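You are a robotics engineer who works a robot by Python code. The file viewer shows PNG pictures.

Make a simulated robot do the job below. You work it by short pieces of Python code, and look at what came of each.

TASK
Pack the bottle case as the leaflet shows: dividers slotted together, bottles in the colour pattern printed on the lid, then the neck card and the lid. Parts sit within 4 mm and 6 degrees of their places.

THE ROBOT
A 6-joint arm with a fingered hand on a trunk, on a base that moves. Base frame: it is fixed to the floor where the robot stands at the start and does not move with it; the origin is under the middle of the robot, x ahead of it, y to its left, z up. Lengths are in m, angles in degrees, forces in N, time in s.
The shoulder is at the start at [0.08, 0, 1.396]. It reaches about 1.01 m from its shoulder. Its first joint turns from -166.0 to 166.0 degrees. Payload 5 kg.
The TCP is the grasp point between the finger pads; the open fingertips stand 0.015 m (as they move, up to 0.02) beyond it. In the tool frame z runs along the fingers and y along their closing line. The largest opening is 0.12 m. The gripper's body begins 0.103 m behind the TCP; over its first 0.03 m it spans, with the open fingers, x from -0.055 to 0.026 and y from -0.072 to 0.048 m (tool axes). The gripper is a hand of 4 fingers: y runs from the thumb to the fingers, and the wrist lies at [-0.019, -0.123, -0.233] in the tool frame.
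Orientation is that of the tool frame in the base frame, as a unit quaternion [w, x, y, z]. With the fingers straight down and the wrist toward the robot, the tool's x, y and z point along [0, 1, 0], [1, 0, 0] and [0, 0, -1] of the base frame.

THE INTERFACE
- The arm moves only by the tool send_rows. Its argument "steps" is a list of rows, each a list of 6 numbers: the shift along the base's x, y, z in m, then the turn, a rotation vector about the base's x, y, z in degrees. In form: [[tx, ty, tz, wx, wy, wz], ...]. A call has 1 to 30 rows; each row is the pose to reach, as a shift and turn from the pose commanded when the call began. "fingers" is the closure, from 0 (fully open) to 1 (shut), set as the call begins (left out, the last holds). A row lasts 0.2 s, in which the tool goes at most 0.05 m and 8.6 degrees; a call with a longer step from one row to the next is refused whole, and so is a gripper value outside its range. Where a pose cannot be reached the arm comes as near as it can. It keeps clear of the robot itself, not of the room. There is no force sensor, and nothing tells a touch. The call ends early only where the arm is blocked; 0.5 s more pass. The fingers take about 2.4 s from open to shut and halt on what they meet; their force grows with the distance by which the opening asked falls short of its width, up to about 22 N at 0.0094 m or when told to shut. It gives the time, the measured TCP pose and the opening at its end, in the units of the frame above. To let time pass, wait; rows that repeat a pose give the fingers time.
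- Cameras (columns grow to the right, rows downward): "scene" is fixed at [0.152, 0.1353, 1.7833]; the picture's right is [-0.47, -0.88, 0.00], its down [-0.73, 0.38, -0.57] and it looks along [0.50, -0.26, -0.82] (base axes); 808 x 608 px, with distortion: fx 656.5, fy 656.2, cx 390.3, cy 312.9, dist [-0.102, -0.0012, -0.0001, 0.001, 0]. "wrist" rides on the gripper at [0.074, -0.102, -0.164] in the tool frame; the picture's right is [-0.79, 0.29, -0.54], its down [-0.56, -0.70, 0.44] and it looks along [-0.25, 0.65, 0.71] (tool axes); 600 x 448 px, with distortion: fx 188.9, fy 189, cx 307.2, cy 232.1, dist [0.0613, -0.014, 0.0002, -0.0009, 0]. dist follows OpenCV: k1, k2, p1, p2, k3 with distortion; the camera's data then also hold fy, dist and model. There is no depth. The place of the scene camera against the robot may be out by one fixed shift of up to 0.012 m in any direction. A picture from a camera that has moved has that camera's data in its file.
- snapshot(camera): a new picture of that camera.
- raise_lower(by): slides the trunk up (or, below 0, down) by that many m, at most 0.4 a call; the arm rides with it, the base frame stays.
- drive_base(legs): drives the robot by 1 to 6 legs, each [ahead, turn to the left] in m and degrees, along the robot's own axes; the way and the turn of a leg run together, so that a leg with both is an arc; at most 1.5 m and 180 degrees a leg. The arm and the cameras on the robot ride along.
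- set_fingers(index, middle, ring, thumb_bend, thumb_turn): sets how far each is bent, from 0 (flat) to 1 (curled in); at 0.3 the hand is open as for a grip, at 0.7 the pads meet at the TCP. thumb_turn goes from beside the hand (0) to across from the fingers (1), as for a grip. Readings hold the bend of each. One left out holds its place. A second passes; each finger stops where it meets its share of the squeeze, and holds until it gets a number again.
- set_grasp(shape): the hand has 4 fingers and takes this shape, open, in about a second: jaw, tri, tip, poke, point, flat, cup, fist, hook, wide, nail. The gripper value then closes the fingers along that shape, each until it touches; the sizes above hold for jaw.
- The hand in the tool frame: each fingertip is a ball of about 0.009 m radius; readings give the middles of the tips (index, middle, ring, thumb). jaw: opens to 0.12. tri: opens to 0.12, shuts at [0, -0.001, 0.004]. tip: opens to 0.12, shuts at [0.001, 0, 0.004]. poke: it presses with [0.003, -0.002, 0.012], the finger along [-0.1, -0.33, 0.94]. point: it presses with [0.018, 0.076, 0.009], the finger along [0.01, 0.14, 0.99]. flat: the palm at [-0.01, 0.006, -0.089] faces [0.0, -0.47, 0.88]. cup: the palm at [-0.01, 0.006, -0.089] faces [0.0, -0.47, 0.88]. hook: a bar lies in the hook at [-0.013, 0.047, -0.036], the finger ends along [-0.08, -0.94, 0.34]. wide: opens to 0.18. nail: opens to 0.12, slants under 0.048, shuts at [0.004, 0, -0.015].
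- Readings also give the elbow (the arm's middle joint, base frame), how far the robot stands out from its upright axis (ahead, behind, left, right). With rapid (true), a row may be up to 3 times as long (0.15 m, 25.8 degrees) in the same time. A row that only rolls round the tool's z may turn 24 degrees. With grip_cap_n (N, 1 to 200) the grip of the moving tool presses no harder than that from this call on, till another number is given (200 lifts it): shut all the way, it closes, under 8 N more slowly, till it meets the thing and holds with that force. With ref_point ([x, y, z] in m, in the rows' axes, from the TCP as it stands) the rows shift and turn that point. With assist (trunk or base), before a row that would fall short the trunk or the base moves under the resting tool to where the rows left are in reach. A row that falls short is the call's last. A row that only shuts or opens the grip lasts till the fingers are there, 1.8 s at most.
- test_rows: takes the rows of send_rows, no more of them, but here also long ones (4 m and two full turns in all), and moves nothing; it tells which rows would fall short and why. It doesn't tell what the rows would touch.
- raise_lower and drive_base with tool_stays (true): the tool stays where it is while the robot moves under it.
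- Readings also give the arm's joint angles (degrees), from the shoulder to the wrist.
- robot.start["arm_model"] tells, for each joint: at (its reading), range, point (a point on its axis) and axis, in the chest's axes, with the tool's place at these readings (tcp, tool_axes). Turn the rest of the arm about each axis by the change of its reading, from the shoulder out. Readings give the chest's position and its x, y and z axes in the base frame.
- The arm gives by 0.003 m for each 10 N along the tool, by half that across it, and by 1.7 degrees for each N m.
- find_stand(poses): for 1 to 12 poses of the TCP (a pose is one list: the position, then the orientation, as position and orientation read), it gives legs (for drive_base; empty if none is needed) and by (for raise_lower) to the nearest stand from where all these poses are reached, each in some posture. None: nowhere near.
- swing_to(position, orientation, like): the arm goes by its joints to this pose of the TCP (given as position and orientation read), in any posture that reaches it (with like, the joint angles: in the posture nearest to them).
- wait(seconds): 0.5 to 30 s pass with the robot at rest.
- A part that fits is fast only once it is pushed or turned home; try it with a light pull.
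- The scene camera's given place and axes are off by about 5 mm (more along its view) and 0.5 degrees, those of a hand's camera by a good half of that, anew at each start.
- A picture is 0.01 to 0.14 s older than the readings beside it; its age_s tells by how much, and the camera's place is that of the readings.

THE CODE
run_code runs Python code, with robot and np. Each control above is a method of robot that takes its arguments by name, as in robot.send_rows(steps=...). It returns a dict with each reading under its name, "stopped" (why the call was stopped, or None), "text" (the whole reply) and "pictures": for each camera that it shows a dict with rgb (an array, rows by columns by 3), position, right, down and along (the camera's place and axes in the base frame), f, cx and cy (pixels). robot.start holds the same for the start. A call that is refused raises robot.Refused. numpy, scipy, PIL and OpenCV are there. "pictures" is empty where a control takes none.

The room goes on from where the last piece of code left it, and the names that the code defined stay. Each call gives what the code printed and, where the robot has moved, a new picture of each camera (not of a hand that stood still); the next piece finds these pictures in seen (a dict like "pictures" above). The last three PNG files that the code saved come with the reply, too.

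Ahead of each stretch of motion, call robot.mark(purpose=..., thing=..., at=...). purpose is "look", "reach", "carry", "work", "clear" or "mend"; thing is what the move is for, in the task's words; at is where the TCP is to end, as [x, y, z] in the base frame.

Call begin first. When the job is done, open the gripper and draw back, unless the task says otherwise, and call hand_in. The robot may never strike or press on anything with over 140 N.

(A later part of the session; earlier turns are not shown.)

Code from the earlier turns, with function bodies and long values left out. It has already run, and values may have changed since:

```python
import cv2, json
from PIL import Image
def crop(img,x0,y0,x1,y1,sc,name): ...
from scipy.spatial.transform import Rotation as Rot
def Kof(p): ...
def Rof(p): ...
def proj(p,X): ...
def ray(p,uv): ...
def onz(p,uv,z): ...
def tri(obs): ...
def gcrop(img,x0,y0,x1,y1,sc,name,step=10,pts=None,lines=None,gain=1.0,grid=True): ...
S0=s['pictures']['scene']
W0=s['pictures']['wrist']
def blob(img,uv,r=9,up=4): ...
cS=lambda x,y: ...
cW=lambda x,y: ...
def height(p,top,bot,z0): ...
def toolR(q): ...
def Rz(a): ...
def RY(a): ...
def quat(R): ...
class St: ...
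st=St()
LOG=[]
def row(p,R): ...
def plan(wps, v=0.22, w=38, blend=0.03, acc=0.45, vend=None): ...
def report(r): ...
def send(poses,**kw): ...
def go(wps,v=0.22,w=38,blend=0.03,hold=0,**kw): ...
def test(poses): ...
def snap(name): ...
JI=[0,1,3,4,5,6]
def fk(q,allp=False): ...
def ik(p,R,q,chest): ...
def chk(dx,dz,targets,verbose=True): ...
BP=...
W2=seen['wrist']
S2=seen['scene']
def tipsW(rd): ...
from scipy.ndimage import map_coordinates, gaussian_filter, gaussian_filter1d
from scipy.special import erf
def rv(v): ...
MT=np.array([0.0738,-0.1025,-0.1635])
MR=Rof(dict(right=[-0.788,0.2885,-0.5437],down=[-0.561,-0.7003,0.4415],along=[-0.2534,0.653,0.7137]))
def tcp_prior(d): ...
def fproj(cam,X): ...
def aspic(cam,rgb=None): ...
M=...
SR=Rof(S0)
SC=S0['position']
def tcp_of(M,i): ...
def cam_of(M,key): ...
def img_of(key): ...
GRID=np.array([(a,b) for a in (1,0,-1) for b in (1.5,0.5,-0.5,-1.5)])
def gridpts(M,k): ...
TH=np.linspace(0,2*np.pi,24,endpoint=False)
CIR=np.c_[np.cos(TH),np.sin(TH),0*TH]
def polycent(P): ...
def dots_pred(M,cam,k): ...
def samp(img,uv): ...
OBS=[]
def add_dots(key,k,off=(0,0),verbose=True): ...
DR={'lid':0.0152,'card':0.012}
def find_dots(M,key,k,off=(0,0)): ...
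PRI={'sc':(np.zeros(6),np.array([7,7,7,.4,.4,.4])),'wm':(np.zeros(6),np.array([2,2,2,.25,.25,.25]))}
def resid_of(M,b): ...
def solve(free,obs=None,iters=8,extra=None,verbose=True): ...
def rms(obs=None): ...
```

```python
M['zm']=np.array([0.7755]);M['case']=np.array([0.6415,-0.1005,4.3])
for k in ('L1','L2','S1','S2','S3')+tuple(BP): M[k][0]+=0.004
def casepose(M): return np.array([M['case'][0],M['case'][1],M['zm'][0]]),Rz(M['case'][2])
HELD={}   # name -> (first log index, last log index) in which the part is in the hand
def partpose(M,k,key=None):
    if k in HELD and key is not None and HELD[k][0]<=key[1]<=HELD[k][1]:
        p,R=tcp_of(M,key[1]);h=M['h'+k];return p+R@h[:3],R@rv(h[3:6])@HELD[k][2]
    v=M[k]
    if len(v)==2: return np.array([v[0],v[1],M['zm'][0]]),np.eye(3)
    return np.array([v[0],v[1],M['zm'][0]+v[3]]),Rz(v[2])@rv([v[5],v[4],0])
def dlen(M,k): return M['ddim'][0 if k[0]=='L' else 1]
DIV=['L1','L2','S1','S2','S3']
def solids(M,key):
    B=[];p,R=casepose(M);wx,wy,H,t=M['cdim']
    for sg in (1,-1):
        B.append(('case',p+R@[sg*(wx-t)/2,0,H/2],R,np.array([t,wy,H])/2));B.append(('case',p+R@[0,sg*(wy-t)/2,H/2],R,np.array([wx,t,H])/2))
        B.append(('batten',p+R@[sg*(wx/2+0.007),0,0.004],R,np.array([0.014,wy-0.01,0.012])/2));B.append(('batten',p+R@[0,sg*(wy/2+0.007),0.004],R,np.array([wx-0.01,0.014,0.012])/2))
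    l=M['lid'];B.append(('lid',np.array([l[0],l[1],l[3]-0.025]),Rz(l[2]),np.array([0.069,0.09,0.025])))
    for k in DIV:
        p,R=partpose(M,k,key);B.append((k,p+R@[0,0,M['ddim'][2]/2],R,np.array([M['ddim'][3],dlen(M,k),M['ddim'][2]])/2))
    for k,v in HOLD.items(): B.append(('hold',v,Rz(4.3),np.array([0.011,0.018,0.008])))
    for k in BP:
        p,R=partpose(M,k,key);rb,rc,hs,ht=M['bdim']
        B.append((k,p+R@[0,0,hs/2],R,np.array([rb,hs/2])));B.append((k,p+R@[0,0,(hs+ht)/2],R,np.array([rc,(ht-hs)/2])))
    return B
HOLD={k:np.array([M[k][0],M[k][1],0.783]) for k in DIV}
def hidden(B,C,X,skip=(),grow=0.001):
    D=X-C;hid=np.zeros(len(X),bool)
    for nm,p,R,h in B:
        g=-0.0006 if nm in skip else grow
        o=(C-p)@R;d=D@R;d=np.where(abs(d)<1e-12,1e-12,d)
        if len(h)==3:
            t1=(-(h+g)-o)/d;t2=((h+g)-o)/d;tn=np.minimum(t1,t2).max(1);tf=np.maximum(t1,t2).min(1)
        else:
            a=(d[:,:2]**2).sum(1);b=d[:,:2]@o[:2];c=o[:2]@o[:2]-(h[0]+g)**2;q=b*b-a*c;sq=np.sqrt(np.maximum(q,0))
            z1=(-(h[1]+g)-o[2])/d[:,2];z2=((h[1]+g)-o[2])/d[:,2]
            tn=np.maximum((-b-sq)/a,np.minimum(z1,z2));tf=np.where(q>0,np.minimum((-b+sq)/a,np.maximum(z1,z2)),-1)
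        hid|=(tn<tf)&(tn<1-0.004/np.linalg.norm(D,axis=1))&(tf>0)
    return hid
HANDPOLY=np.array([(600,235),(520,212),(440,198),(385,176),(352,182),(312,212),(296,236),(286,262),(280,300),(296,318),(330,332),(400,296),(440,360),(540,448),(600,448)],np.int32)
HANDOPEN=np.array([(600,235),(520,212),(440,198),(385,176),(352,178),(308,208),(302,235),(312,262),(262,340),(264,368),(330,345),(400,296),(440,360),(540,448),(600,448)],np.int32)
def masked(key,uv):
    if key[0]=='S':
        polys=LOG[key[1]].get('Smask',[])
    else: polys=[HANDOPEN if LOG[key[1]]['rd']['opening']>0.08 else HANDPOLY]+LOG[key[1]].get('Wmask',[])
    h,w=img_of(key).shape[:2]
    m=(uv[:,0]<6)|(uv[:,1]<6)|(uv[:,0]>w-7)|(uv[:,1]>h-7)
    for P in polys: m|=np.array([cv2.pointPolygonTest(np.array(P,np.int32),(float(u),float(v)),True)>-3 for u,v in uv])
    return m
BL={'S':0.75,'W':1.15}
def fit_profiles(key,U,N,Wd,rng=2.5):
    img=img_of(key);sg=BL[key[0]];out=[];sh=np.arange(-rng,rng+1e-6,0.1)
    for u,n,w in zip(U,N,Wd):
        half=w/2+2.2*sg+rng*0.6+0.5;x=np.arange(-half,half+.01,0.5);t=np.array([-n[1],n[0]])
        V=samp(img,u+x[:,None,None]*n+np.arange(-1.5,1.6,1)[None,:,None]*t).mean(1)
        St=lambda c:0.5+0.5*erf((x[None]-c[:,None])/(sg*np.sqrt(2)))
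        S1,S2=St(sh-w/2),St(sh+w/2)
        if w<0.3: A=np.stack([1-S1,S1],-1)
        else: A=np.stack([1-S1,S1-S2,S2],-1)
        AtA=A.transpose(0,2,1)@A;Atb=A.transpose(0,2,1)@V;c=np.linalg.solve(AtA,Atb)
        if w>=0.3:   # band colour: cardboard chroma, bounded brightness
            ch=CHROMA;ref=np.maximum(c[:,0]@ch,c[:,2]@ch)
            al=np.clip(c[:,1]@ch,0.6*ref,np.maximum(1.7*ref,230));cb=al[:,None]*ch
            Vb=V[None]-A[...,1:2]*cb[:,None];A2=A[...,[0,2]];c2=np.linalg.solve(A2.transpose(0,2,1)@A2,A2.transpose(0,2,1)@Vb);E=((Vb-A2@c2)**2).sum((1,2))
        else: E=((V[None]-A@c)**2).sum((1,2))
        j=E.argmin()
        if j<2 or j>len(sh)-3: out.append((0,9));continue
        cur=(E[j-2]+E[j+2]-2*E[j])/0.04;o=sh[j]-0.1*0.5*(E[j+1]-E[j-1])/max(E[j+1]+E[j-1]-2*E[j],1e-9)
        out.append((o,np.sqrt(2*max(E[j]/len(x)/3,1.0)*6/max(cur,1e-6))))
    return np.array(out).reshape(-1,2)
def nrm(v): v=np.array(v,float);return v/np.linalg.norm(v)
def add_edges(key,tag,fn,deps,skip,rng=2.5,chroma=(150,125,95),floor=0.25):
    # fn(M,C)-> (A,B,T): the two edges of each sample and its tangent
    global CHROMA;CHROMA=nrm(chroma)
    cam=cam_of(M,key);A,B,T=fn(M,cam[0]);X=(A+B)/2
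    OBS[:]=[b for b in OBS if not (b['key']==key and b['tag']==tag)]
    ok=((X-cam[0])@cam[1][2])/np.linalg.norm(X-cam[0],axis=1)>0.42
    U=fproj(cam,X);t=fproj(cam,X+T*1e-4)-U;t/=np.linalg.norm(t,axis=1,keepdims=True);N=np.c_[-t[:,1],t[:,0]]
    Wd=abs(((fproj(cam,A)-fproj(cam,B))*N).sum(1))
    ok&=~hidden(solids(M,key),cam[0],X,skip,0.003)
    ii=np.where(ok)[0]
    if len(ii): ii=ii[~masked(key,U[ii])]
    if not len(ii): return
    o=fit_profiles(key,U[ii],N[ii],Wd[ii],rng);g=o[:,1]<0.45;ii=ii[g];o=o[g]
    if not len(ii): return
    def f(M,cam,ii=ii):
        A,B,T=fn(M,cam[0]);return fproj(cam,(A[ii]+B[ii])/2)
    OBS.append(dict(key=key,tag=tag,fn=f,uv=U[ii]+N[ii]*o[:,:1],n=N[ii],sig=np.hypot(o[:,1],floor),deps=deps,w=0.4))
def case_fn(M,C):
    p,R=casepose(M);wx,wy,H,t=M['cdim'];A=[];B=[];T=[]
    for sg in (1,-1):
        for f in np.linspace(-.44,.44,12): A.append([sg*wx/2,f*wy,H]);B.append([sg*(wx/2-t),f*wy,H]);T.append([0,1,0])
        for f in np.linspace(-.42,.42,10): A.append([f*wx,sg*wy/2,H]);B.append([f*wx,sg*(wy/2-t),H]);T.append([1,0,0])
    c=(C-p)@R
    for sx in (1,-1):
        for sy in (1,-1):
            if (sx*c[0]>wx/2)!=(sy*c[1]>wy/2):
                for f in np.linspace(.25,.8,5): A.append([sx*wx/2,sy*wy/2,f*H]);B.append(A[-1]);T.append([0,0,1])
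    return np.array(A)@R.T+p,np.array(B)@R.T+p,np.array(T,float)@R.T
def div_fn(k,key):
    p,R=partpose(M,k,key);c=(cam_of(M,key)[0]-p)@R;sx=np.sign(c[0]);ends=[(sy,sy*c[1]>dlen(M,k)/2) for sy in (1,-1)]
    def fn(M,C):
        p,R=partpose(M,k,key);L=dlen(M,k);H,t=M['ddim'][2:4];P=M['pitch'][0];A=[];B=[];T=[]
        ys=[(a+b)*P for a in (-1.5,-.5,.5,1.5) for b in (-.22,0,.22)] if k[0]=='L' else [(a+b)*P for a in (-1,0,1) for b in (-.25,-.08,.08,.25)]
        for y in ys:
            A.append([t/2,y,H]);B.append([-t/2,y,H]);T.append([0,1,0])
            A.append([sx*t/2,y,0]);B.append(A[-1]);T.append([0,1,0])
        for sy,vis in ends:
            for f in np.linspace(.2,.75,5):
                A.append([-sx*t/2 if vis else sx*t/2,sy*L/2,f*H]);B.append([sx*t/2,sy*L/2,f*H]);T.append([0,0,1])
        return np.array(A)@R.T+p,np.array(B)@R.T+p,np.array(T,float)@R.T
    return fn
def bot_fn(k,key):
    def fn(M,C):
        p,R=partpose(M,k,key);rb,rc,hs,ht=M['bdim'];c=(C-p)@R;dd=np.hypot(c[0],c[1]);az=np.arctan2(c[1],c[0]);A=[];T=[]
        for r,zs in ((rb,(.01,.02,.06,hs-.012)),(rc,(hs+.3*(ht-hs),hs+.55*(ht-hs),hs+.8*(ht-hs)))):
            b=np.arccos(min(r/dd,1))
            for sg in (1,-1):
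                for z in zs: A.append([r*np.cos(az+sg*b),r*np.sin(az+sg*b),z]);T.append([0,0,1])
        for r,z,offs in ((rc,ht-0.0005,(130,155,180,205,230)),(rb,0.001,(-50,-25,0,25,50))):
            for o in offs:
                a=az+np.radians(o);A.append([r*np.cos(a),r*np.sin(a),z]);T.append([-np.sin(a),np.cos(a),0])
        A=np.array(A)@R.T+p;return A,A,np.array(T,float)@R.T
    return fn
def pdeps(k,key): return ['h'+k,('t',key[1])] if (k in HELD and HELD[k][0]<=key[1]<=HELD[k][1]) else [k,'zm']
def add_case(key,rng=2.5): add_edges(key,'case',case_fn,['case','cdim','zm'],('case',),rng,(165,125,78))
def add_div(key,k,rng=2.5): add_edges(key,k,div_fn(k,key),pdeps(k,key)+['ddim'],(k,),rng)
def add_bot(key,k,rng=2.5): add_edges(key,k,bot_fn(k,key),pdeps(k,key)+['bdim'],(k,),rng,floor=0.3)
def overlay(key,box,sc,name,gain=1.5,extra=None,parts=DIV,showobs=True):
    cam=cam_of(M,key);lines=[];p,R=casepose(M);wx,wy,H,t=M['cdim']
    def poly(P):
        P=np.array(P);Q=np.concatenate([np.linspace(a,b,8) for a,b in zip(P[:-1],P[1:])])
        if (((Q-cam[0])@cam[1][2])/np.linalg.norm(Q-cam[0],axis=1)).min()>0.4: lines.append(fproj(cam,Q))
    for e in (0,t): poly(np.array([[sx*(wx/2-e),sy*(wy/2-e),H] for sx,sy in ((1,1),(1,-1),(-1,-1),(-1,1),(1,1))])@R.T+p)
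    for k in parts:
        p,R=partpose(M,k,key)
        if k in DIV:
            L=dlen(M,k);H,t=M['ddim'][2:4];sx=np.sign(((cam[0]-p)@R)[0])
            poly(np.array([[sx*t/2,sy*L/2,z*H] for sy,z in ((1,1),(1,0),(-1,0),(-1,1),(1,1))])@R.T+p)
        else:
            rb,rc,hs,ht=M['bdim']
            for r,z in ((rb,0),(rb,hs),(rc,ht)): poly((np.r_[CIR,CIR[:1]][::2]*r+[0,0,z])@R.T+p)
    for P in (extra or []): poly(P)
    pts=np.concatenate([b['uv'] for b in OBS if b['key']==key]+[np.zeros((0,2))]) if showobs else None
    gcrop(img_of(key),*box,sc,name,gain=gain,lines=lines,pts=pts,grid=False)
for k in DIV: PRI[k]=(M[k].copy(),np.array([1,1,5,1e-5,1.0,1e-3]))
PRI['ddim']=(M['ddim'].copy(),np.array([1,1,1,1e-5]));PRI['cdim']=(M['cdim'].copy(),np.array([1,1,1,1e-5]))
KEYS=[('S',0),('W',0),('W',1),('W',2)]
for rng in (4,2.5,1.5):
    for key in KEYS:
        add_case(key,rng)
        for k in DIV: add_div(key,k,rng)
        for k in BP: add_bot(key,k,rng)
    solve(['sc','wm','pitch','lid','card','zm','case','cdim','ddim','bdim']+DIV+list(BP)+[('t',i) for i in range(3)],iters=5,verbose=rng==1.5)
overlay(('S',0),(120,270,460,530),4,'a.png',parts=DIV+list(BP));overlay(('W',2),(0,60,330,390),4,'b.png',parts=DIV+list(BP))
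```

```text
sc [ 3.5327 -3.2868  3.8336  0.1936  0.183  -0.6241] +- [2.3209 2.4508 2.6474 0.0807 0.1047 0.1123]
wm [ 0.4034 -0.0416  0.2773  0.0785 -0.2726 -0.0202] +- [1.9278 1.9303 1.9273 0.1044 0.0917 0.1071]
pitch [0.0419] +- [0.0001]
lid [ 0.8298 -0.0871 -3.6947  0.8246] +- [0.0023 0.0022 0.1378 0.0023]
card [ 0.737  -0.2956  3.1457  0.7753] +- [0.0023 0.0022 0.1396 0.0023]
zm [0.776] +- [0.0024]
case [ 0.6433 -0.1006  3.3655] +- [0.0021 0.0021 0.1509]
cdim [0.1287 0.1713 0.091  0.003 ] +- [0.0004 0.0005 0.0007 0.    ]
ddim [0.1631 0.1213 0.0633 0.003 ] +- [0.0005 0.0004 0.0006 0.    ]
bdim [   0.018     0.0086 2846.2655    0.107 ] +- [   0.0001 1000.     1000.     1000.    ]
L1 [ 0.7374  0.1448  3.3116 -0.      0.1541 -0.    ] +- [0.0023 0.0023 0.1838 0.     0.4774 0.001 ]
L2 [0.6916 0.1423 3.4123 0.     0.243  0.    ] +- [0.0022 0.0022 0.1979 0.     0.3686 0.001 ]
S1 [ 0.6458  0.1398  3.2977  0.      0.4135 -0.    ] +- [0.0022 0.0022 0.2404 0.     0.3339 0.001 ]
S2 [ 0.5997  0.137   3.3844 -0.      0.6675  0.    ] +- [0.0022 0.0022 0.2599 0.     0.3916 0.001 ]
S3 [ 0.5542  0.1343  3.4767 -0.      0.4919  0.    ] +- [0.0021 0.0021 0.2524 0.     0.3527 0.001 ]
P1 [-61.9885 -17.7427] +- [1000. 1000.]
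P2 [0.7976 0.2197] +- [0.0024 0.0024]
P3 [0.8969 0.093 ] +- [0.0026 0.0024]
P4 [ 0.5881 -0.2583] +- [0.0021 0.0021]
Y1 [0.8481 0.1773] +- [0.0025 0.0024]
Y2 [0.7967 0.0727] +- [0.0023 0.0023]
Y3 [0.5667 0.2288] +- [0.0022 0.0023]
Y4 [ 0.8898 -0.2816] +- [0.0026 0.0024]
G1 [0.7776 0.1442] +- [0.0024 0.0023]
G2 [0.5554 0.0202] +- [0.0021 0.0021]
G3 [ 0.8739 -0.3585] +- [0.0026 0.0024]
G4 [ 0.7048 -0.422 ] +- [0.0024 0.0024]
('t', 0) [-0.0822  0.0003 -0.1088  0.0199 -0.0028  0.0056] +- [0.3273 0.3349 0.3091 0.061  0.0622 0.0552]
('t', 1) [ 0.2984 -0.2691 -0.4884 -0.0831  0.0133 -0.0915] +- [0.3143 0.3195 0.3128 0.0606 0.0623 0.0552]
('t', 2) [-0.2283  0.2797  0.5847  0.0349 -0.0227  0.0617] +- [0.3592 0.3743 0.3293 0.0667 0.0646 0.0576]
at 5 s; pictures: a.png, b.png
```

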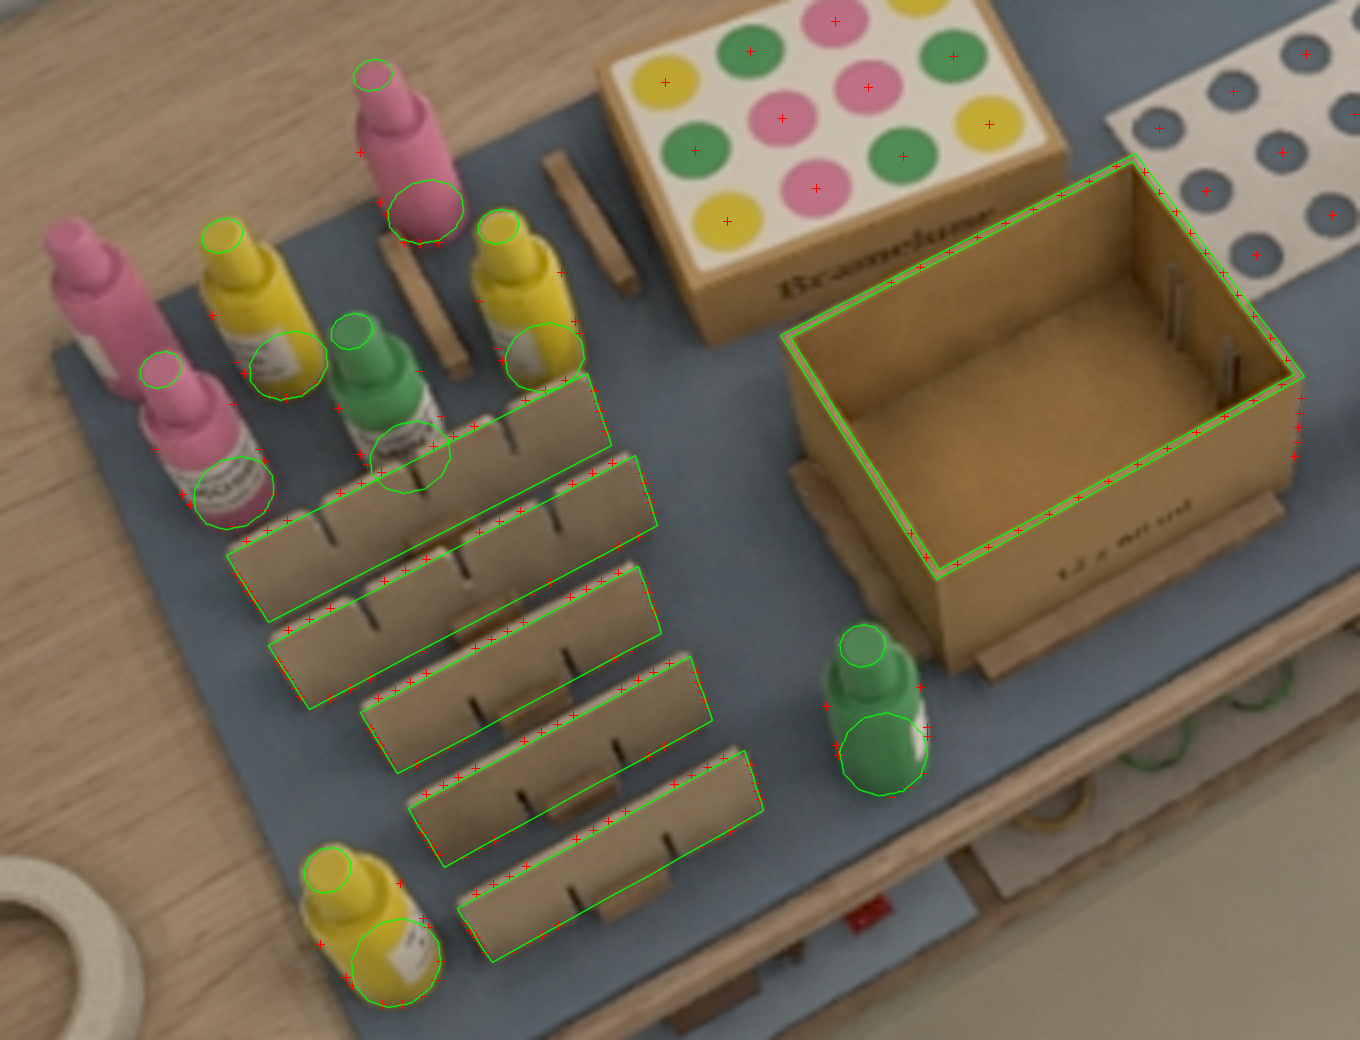

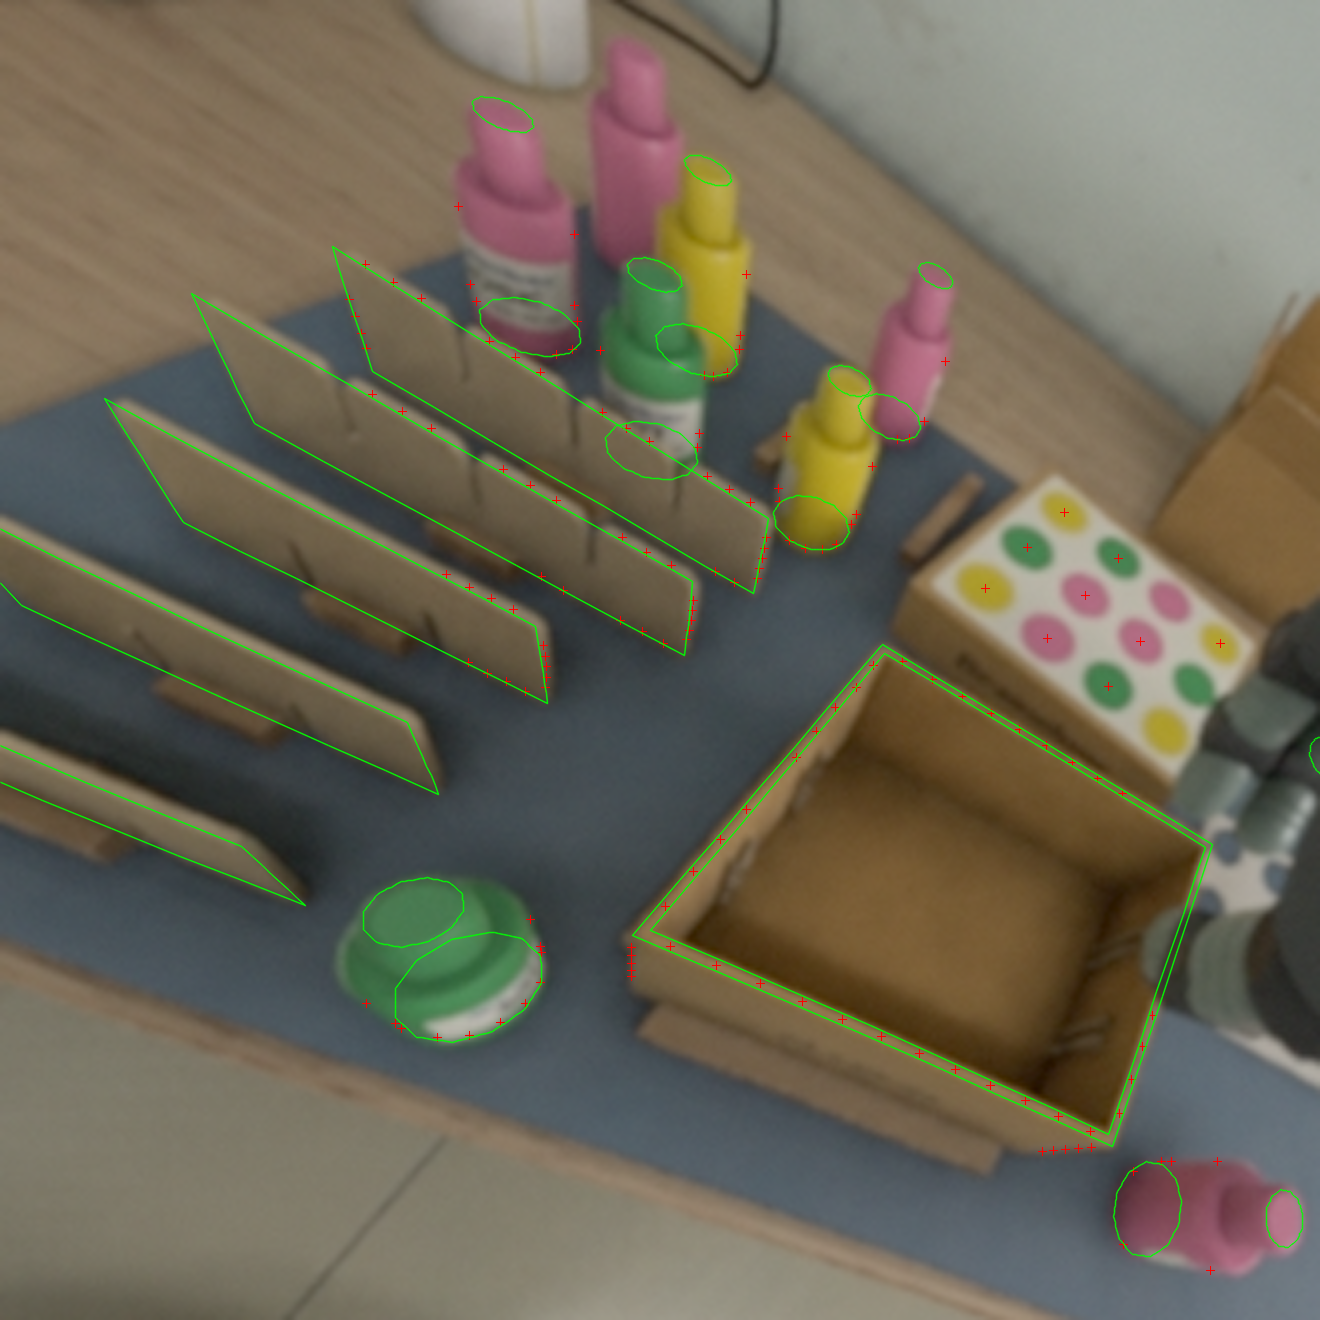

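```python
M['bdim']=np.array([0.018,0.0095,0.082,0.108]);M['P1']=np.array([0.879,0.237])
PRI['bdim']=(M['bdim'].copy(),np.array([.002,.002,1e-5,.005]))
for k in BP: PRI[k]=(M[k].copy(),np.array([.02,.02]))
def allfree(): return ['sc','wm','pitch','lid','card','zm','case','cdim','ddim','bdim']+DIV+list(BP)+[('t',i) for i in range(len(LOG)) if any(b['key']==('W',i) for b in OBS)]
for rng in (3,2,1.5):
    for key in KEYS:
        add_case(key,rng)
        for k in DIV: add_div(key,k,rng)
        for k in BP: add_bot(key,k,rng)
    solve(allfree(),iters=4,verbose=rng==1.5)
overlay(('S',0),(380,190,550,390),6,'a.png',parts=DIV+list(BP),showobs=False);overlay(('W',2),(100,60,250,210),8,'b.png',parts=list(BP),showobs=False)
# finger joints by stereo, in the tool frame
cs,cw=aspic(cam_of(M,('S',2))),aspic(cam_of(M,('W',2)));p,R=tcp_of(M,2)
for nm,a,b in [('idx DIP',(383,300.5),(307,245)),('idx PIP',(381,286),(322,225)),('idx tip',(388,309),(301,258)),('th IP',(413,328),(297,300)),('th MP',(417,316),(325,303))]:
    X,e=tri([(cs,a),(cw,b)]);print(nm,(X-p)@R,e)
```

```text
sc [ 3.3523 -2.6537  3.5957  0.1696  0.1432 -0.6043] +- [2.1788 2.2322 2.4852 0.0609 0.0925 0.1052]
wm [ 0.4469 -0.0457  0.2629  0.1054 -0.2951  0.0191] +- [1.8255 1.8255 1.9258 0.0934 0.0816 0.1007]
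pitch [0.0419] +- [0.0001]
lid [ 0.8297 -0.0874 -3.6765  0.8244] +- [0.0021 0.002  0.1322 0.0022]
card [ 0.7368 -0.2959  3.1612  0.7754] +- [0.0021 0.002  0.1344 0.0023]
zm [0.7753] +- [0.0022]
case [ 0.6432 -0.1008  3.3722] +- [0.0019 0.0019 0.1439]
cdim [0.1287 0.1713 0.0916 0.003 ] +- [0.0003 0.0004 0.0005 0.    ]
ddim [0.1629 0.1213 0.0636 0.003 ] +- [0.0005 0.0004 0.0005 0.    ]
bdim [0.018  0.0103 0.082  0.1053] +- [0.0001 0.0001 0.     0.0004]
L1 [ 0.7374  0.1446  3.3463 -0.      0.1236 -0.    ] +- [0.0021 0.0021 0.1767 0.     0.4313 0.001 ]
L2 [ 0.6916  0.142   3.3957 -0.      0.1214 -0.    ] +- [0.002  0.002  0.1586 0.     0.302  0.001 ]
S1 [ 0.6459  0.1395  3.3066  0.      0.1809 -0.    ] +- [0.002  0.002  0.1681 0.     0.2632 0.001 ]
S2 [ 0.6001  0.1368  3.3082  0.      0.1803 -0.    ] +- [0.002  0.002  0.1951 0.     0.2477 0.001 ]
S3 [ 0.5543  0.134   3.4136  0.      0.2824 -0.    ] +- [0.002  0.002  0.2246 0.     0.2265 0.001 ]
P1 [0.8808 0.2363] +- [0.0023 0.0023]
P2 [0.7974 0.2194] +- [0.0022 0.0022]
P3 [0.8946 0.0919] +- [0.0023 0.0022]
P4 [ 0.588  -0.2591] +- [0.0019 0.0019]
Y1 [0.8486 0.1773] +- [0.0022 0.0022]
Y2 [0.7963 0.0722] +- [0.0021 0.0021]
Y3 [0.5665 0.2283] +- [0.002  0.0021]
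Y4 [ 0.8905 -0.2824] +- [0.0023 0.0021]
G1 [0.7779 0.1435] +- [0.0021 0.0021]
G2 [0.5551 0.0193] +- [0.0019 0.0019]
G3 [ 0.8753 -0.3594] +- [0.0023 0.0022]
G4 [ 0.7052 -0.4238] +- [0.0021 0.0021]
('t', 0) [-0.0996 -0.0059 -0.0643  0.0135 -0.0108  0.0087] +- [0.3213 0.324  0.2962 0.0575 0.06   0.0536]
('t', 1) [ 0.323  -0.2505 -0.4832 -0.084   0.0072 -0.0852] +- [0.3073 0.3048 0.3073 0.0575 0.061  0.0537]
('t', 2) [-0.2348  0.2685  0.5358  0.0351 -0.0062  0.0525] +- [0.3547 0.3689 0.3124 0.0603 0.0616 0.0547]
idx DIP [ 0.0161  0.0188 -0.0147] [array([ 0.7, -0.2]), array([-0.7, -0.7])]
idx PIP [ 0.0198  0.0216 -0.0478] [array([-1. ,  0.3]), array([1.2, 1. ])]
idx tip [ 0.0164  0.0029 -0.0125] [array([1. , 0.1]), array([-0.7, -1.3])]
th IP [-0.0059 -0.0279  0.0119] [array([ 0.2, -0.8]), array([-1.1,  0.4])]
th MP [ 0.0022 -0.048  -0.052 ] [array([-0.4, -1.3]), array([-1.7,  2.1])]
at 5 s; pictures: a.png, b.png
```

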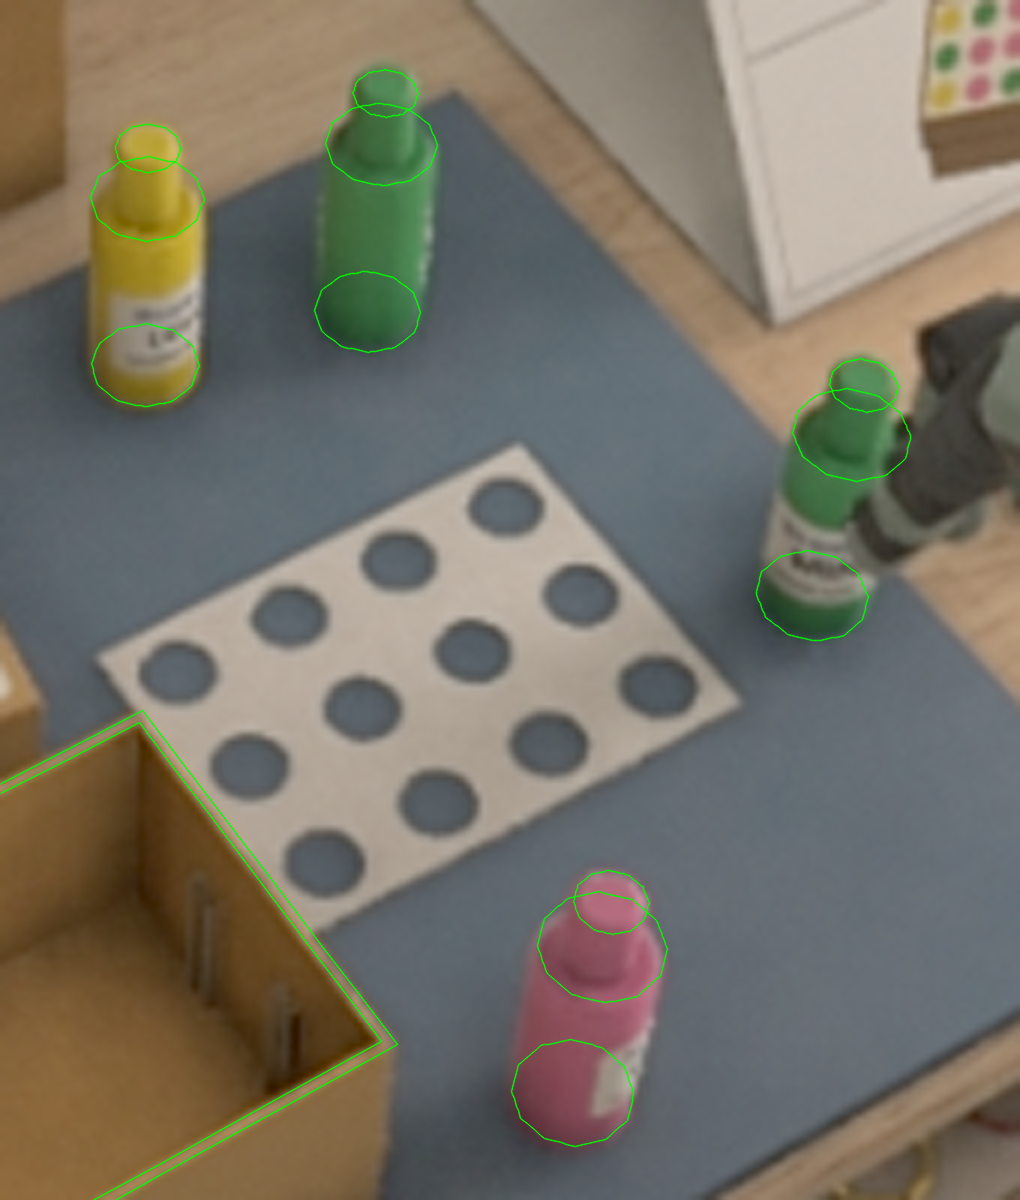

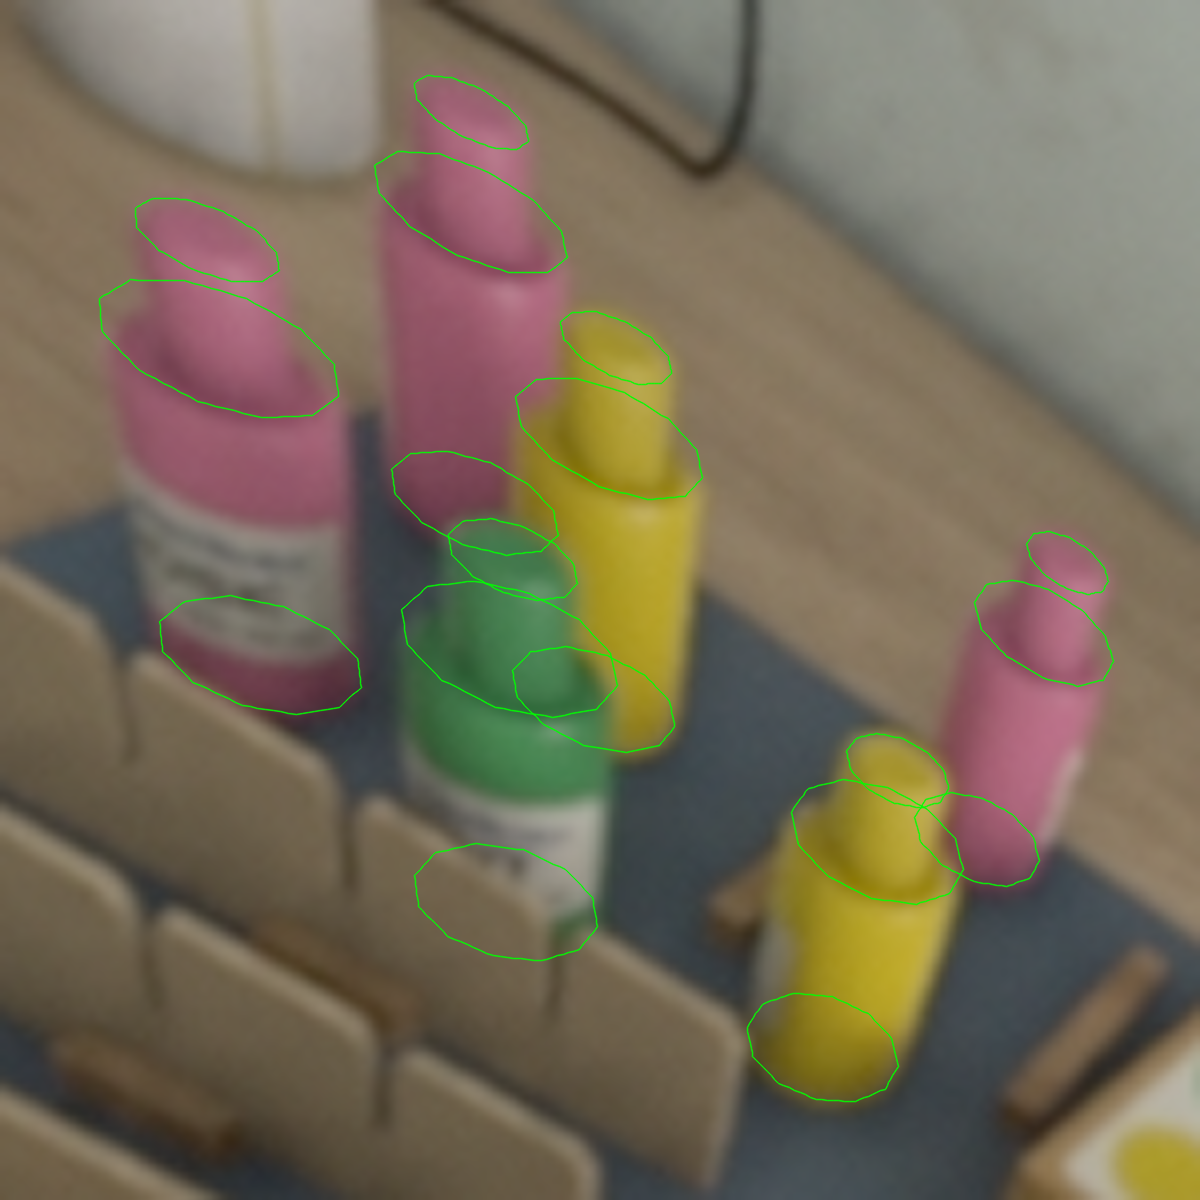

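```python
M['bdim'][2]=0.077;PRI['bdim'][0][2]=0.077
def sideview(key,x,name=None,img=None,sc=4000):
    cam=cam_of(M,key);p,R=tcp_of(M,key[1])
    ys=np.arange(-0.1,0.1,1/sc);zs=np.arange(-0.13,0.03,1/sc);Y,Z=np.meshgrid(ys,zs)
    U=fproj(cam,np.stack([x+0*Y,Y,Z],-1)@R.T+p).astype(np.float32)
    im=cv2.remap(img_of(key) if img is None else img,U[...,0],U[...,1],cv2.INTER_CUBIC)
    im=(255*(im/255.)**(1/1.7)).astype(np.uint8).copy()
    for y in np.arange(-0.1,0.1,0.01):
        for z in np.arange(-0.13,0.03,0.01): cv2.circle(im,(int((y+.1)*sc),int((z+.13)*sc)),3 if (abs(y)<1e-6 or abs(z)<1e-6) else 1,(0,255,255),-1)
    for t in LOG[key[1]]['rd']['fingertips']: cv2.circle(im,(int((t[1]+.1)*sc),int((t[2]+.13)*sc)),36,(255,0,0),1)
    print(key,'view dir',nrm((p-cam[0])@R))
    return im
a=np.hstack([sideview(('S',0),0.0),sideview(('S',2),0.0)]);b=np.hstack([sideview(('W',0),0.0),sideview(('W',2),0.0)])
Image.fromarray(np.vstack([a,b])).save('a.png')
```

```text
('S', 0) view dir [-0.4764  0.3731  0.7962]
('S', 2) view dir [-0.2896  0.4871  0.8239]
('W', 0) view dir [-0.3594  0.4964  0.7902]
('W', 2) view dir [-0.3594  0.4964  0.7902]
at 5 s; pictures: a.png
```

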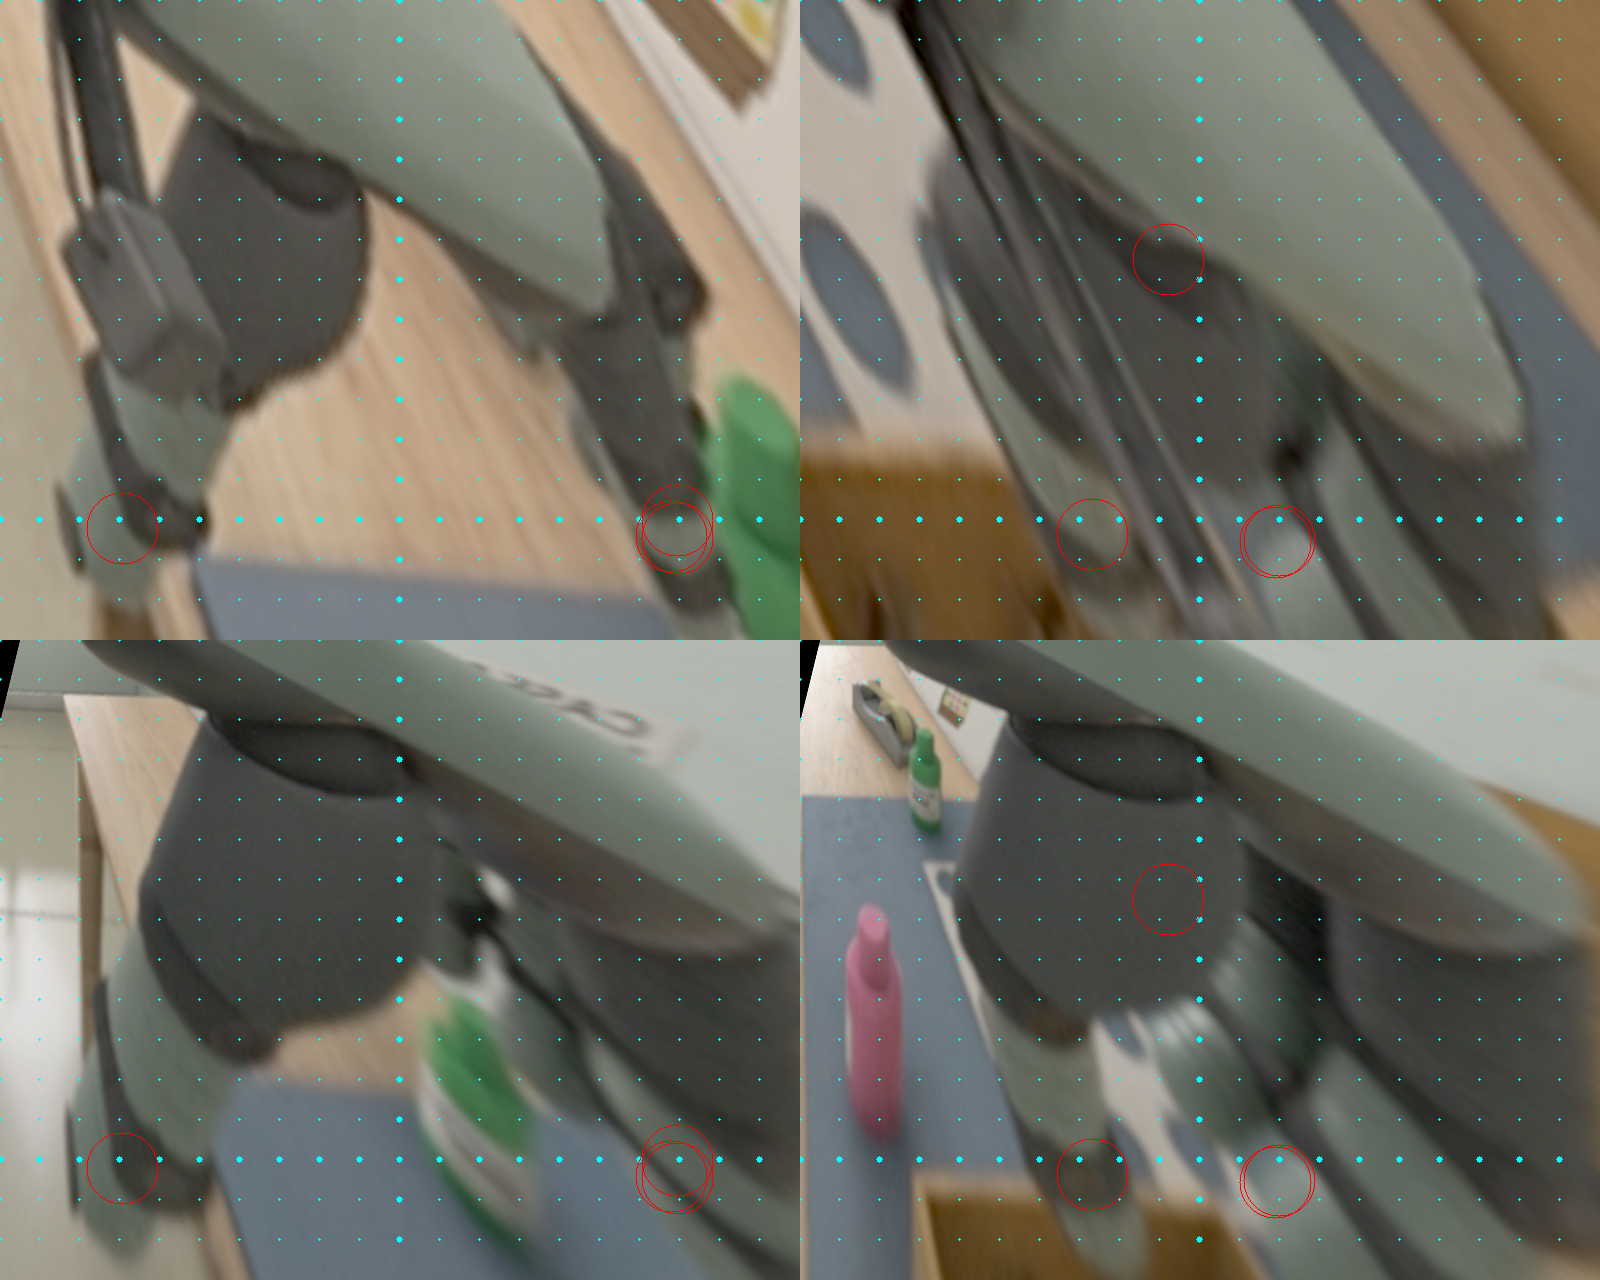

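```python
def snap(name):
    r1=robot.snapshot(camera='scene');r2=robot.snapshot(camera='wrist')
    rd=dict(st.last);rd.pop('pictures',None)
    for k in ('position','orientation','opening','fingertips','bend'):
        if k in r2: rd[k]=r2[k]
    d=dict(name=name,S=r1['pictures']['scene'],W=r2['pictures']['wrist'],p=st.p.copy(),R=st.R.copy(),rd=rd)
    LOG.append(d);print('snap',len(LOG)-1,name,'open',rd['opening'],'tips',rd['fingertips'],'fresh' if 'fingertips' in r2 else 'old');return len(LOG)-1
YAW=3.36
def divgrip(k,c,depth=0.007):
    p,R=partpose(M,k);return p+R@[0,c,M['ddim'][2]-depth+0.004]
g=divgrip('L2',-0.021);print(g)
robot.mark(purpose="reach",thing="long divider",at=list(g))
go([(g+[-0.01,-0.03,0.085],RY(YAW)),(g+[0,0,0.035],RY(YAW))],blend=0.04)
i=snap('overL2')
```

```text
[0.693  0.121  0.8359]
t 7.9 stop None pos [0.6907 0.1232 0.8717] err mm [-2.3  2.2  0.8] rot err [ 0.07  0.25 -0.12] open 0.0178 chest [0.0826, -0.001, 1.4463]
snap 3 overL2 open 0.0178 tips [[0.0119, 0.0175, 0.0049], [-0.0103, 0.0183, 0.0042], [-0.0328, -0.0096, -0.065], [-0.0003, -0.0203, 0.0024]] old
at 8 s; pictures: scene, wrist
```

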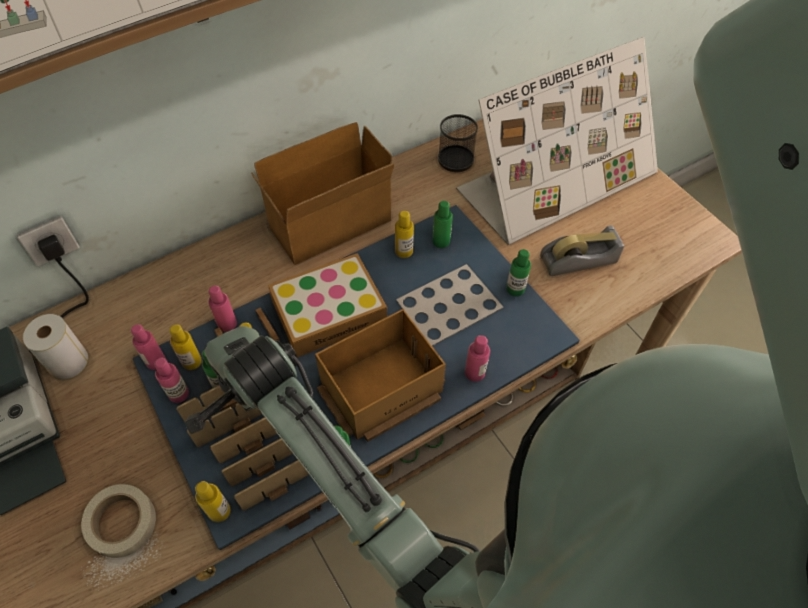

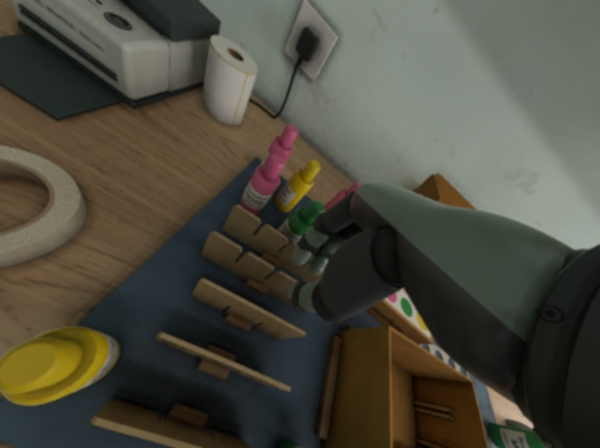

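```python
r2=robot.snapshot(camera='wrist');print(r2['text'],list(r2.keys()))
for d in LOG:
    R2=Rof(d['W']).T@MR;p2=d['W']['position']-R2@MT
    print(d['name'],'cam-cmd',((p2-d['p'])*1e3).round(1),np.degrees(Rot.from_matrix(R2@d['R'].T).as_rotvec()).round(2),'read-cmd',((np.array(d['rd']['position'])-d['p'])*1e3).round(1))
print(r2['pictures']['wrist']['position'],LOG[-1]['W']['position'],seen['wrist']['position'])
print(st.last['text'])
q=np.array(st.last['joint angles'])[JI];print(fk(q)[0]+st.last['chest position'])
```

```text
taken ['stopped', 'text', 'taken', 'pictures']
start cam-cmd [-1.   0.  -0.9] [ 0.1   0.06 -0.02] read-cmd [0.1 0.3 0.3]
stand cam-cmd [-0.9  0.2 -0.4] [0.17 0.05 0.07] read-cmd [-0.3  0.2  0.2]
overcase cam-cmd [ 0.1 -1.  -0. ] [-0.15 -0.05 -0.15] read-cmd [-0.1  0.1  0.1]
overL2 cam-cmd [-2.8  0.3 -0.5] [ 0.12  0.3  -0.2 ] read-cmd [-2.3  2.2  0.8]
[0.5846 0.189  1.0346] [0.5846 0.189  1.0346] [0.5846 0.189  1.0346]
t: 7.9
position: [0.6907, 0.1232, 0.8717]
orientation: [-0.002, 0.687, 0.727, -0.001]
opening: 0.0178
shape: tri
bend: [0.63, 0.64, 0.95, 0.64, 1.0]
fingertips: [[0.0119, 0.0175, 0.0049], [-0.0103, 0.0183, 0.0042], [-0.0328, -0.0096, -0.065], [-0.0003, -0.0203, 0.0024]]
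joint angles: [-13.2, 6.1, 0.0, 100.5, -6.3, -70.3, 10.1]
elbow: [0.2433, 0.0174, 1.0451]
joints allow a turn about the tool's z of: [100.0, -180.0]
trunk travel left (down, up): [-0.725, 0.115]
robot x, y, heading: [0.0845, -0.0003, 0.1]
stands out: [0.676, 0.296, 0.338, 0.338]
chest position: [0.0826, -0.001, 1.4463]
chest axes: [[1.0, 0.0, 0.0], [0.0, 1.0, 0.0], [0.0, 0.0, 1.0]]
[0.6909 0.1211 0.8723]
at 8 s; pictures: none, as the robot has not moved
```

```python
def remeasure(i,parts,rngs=(3,1.5),case=True,free=None,dots=('lid',),verbose=False):
    key=('W',i)
    for rng in rngs:
        if case: add_case(key,rng)
        for k in parts: (add_div if k in DIV else add_bot)(key,k,rng)
        for k in dots: add_dots(key,k,verbose=False)
        solve(free if free is not None else allfree(),iters=3,verbose=verbose and rng==rngs[-1])
PRI['ddim']=(M['ddim'].copy(),np.array([1,1,1,1e-3]))
def tcp_prior(d):
    R1=toolR(d['rd']['orientation']);p1=np.array(d['rd']['position'])
    R2=Rof(d['W']).T@MR;R=Rot.from_matrix(np.array([R1,R2])).mean().as_matrix()
    p2=d['W']['position']-R@MT
    return (p1+p2)/2,R
for i in range(4): PRI[('t',i)]=(np.zeros(6),np.array([.6,.6,.6,.1,.1,.1]))
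remeasure(3,DIV+['Y3','P2','Y1','G1'],verbose=True)
rms([b for b in OBS if b['key']==('W',3)])
overlay(('W',3),(60,120,500,448),3,'a.png',parts=DIV+['Y3','P2','Y1','G1'])
overlay(('W',3),(190,190,350,350),8,'b.png',parts=DIV,showobs=False)
p,R=tcp_of(M,3);print(p,p-st.p,(partpose(M,'L2')[0]-p)@R)
```

```text
sc [ 2.0129 -4.4904  5.1891  0.2283  0.3035 -0.4267] +- [2.0521 2.1175 2.2468 0.0566 0.0767 0.0777]
wm [ 0.3425 -0.0232  0.3625 -0.0131 -0.1941  0.1558] +- [1.8236 1.8243 1.9248 0.0793 0.069  0.0811]
pitch [0.0419] +- [0.0001]
lid [ 0.8297 -0.0859 -3.4689  0.8239] +- [0.002  0.002  0.1011 0.002 ]
card [ 0.7374 -0.2949  3.375   0.7749] +- [0.002  0.002  0.1046 0.0021]
zm [0.7744] +- [0.0021]
case [ 0.6428 -0.1001  3.5994] +- [0.0019 0.0019 0.1133]
cdim [0.1287 0.1714 0.0924 0.003 ] +- [0.0002 0.0003 0.0004 0.    ]
ddim [0.1635 0.1217 0.0644 0.0023] +- [0.0003 0.0003 0.0004 0.0002]
bdim [0.018  0.0103 0.077  0.1057] +- [0.0001 0.0001 0.     0.0003]
L1 [ 0.736   0.1461  3.6181 -0.      0.3014 -0.    ] +- [0.002  0.0019 0.1463 0.     0.3492 0.001 ]
L2 [ 0.6903  0.1434  3.607  -0.      0.3016 -0.    ] +- [0.0019 0.0019 0.1276 0.     0.2523 0.001 ]
S1 [ 0.6445  0.1406  3.4935  0.      0.3771 -0.    ] +- [0.0019 0.0019 0.1249 0.     0.2039 0.001 ]
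S2 [ 0.5997  0.1377  3.2847 -0.     -0.5535 -0.    ] +- [0.0019 0.0019 0.1356 0.     0.2077 0.001 ]
S3 [ 0.5529  0.1347  3.6363 -0.      0.4066  0.    ] +- [0.0019 0.0019 0.155  0.     0.1633 0.001 ]
P1 [0.8798 0.2385] +- [0.0021 0.0021]
P2 [0.7963 0.2213] +- [0.002 0.002]
P3 [0.8942 0.094 ] +- [0.0021 0.002 ]
P4 [ 0.5884 -0.2587] +- [0.0019 0.0019]
Y1 [0.8478 0.1794] +- [0.002 0.002]
Y2 [0.7958 0.0739] +- [0.002 0.002]
Y3 [0.5646 0.2292] +- [0.0019 0.0019]
Y4 [ 0.8914 -0.2808] +- [0.0021 0.0021]
G1 [0.777  0.1451] +- [0.002 0.002]
G2 [0.5544 0.02  ] +- [0.0019 0.0019]
G3 [ 0.8765 -0.3581] +- [0.0022 0.0021]
G4 [ 0.7063 -0.4232] +- [0.0021 0.0021]
('t', 0) [-0.0697 -0.1789  0.0111  0.0104  0.0018  0.0095] +- [0.4283 0.4301 0.3827 0.0578 0.0617 0.0535]
('t', 1) [ 0.4636 -0.2386 -0.513  -0.0688  0.011  -0.0785] +- [0.4189 0.4132 0.3997 0.0589 0.0639 0.0531]
('t', 2) [-0.7494  0.7115  0.5818  0.0356 -0.0061  0.0586] +- [0.3325 0.3464 0.3573 0.0609 0.063  0.0528]
('t', 3) [ 0.3434 -0.267  -0.1174 -0.0168 -0.0207  0.0143] +- [0.521  0.5284 0.4123 0.0635 0.0698 0.0572]
('W', 3) case 22 mean -0.03 rms 0.21
('W', 3) L1 16 mean 0.09 rms 0.25
('W', 3) L2 17 mean -0.02 rms 0.27
('W', 3) S1 29 mean -0.04 rms 0.16
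('W', 3) S2 27 mean -0.26 rms 0.80
('W', 3) S3 13 mean -0.04 rms 0.12
('W', 3) Y3 20 mean 0.13 rms 0.37
('W', 3) P2 15 mean 0.04 rms 0.44
('W', 3) Y1 24 mean -0.01 rms 0.31
('W', 3) G1 5 mean 0.34 rms 0.48
('W', 3) liddots 2 mean 0.01 rms 0.04
[0.6908 0.122  0.871 ] [-0.0021  0.001   0.    ] [0.0212 0.001  0.0966]
at 8 s; pictures: a.png, b.png
```

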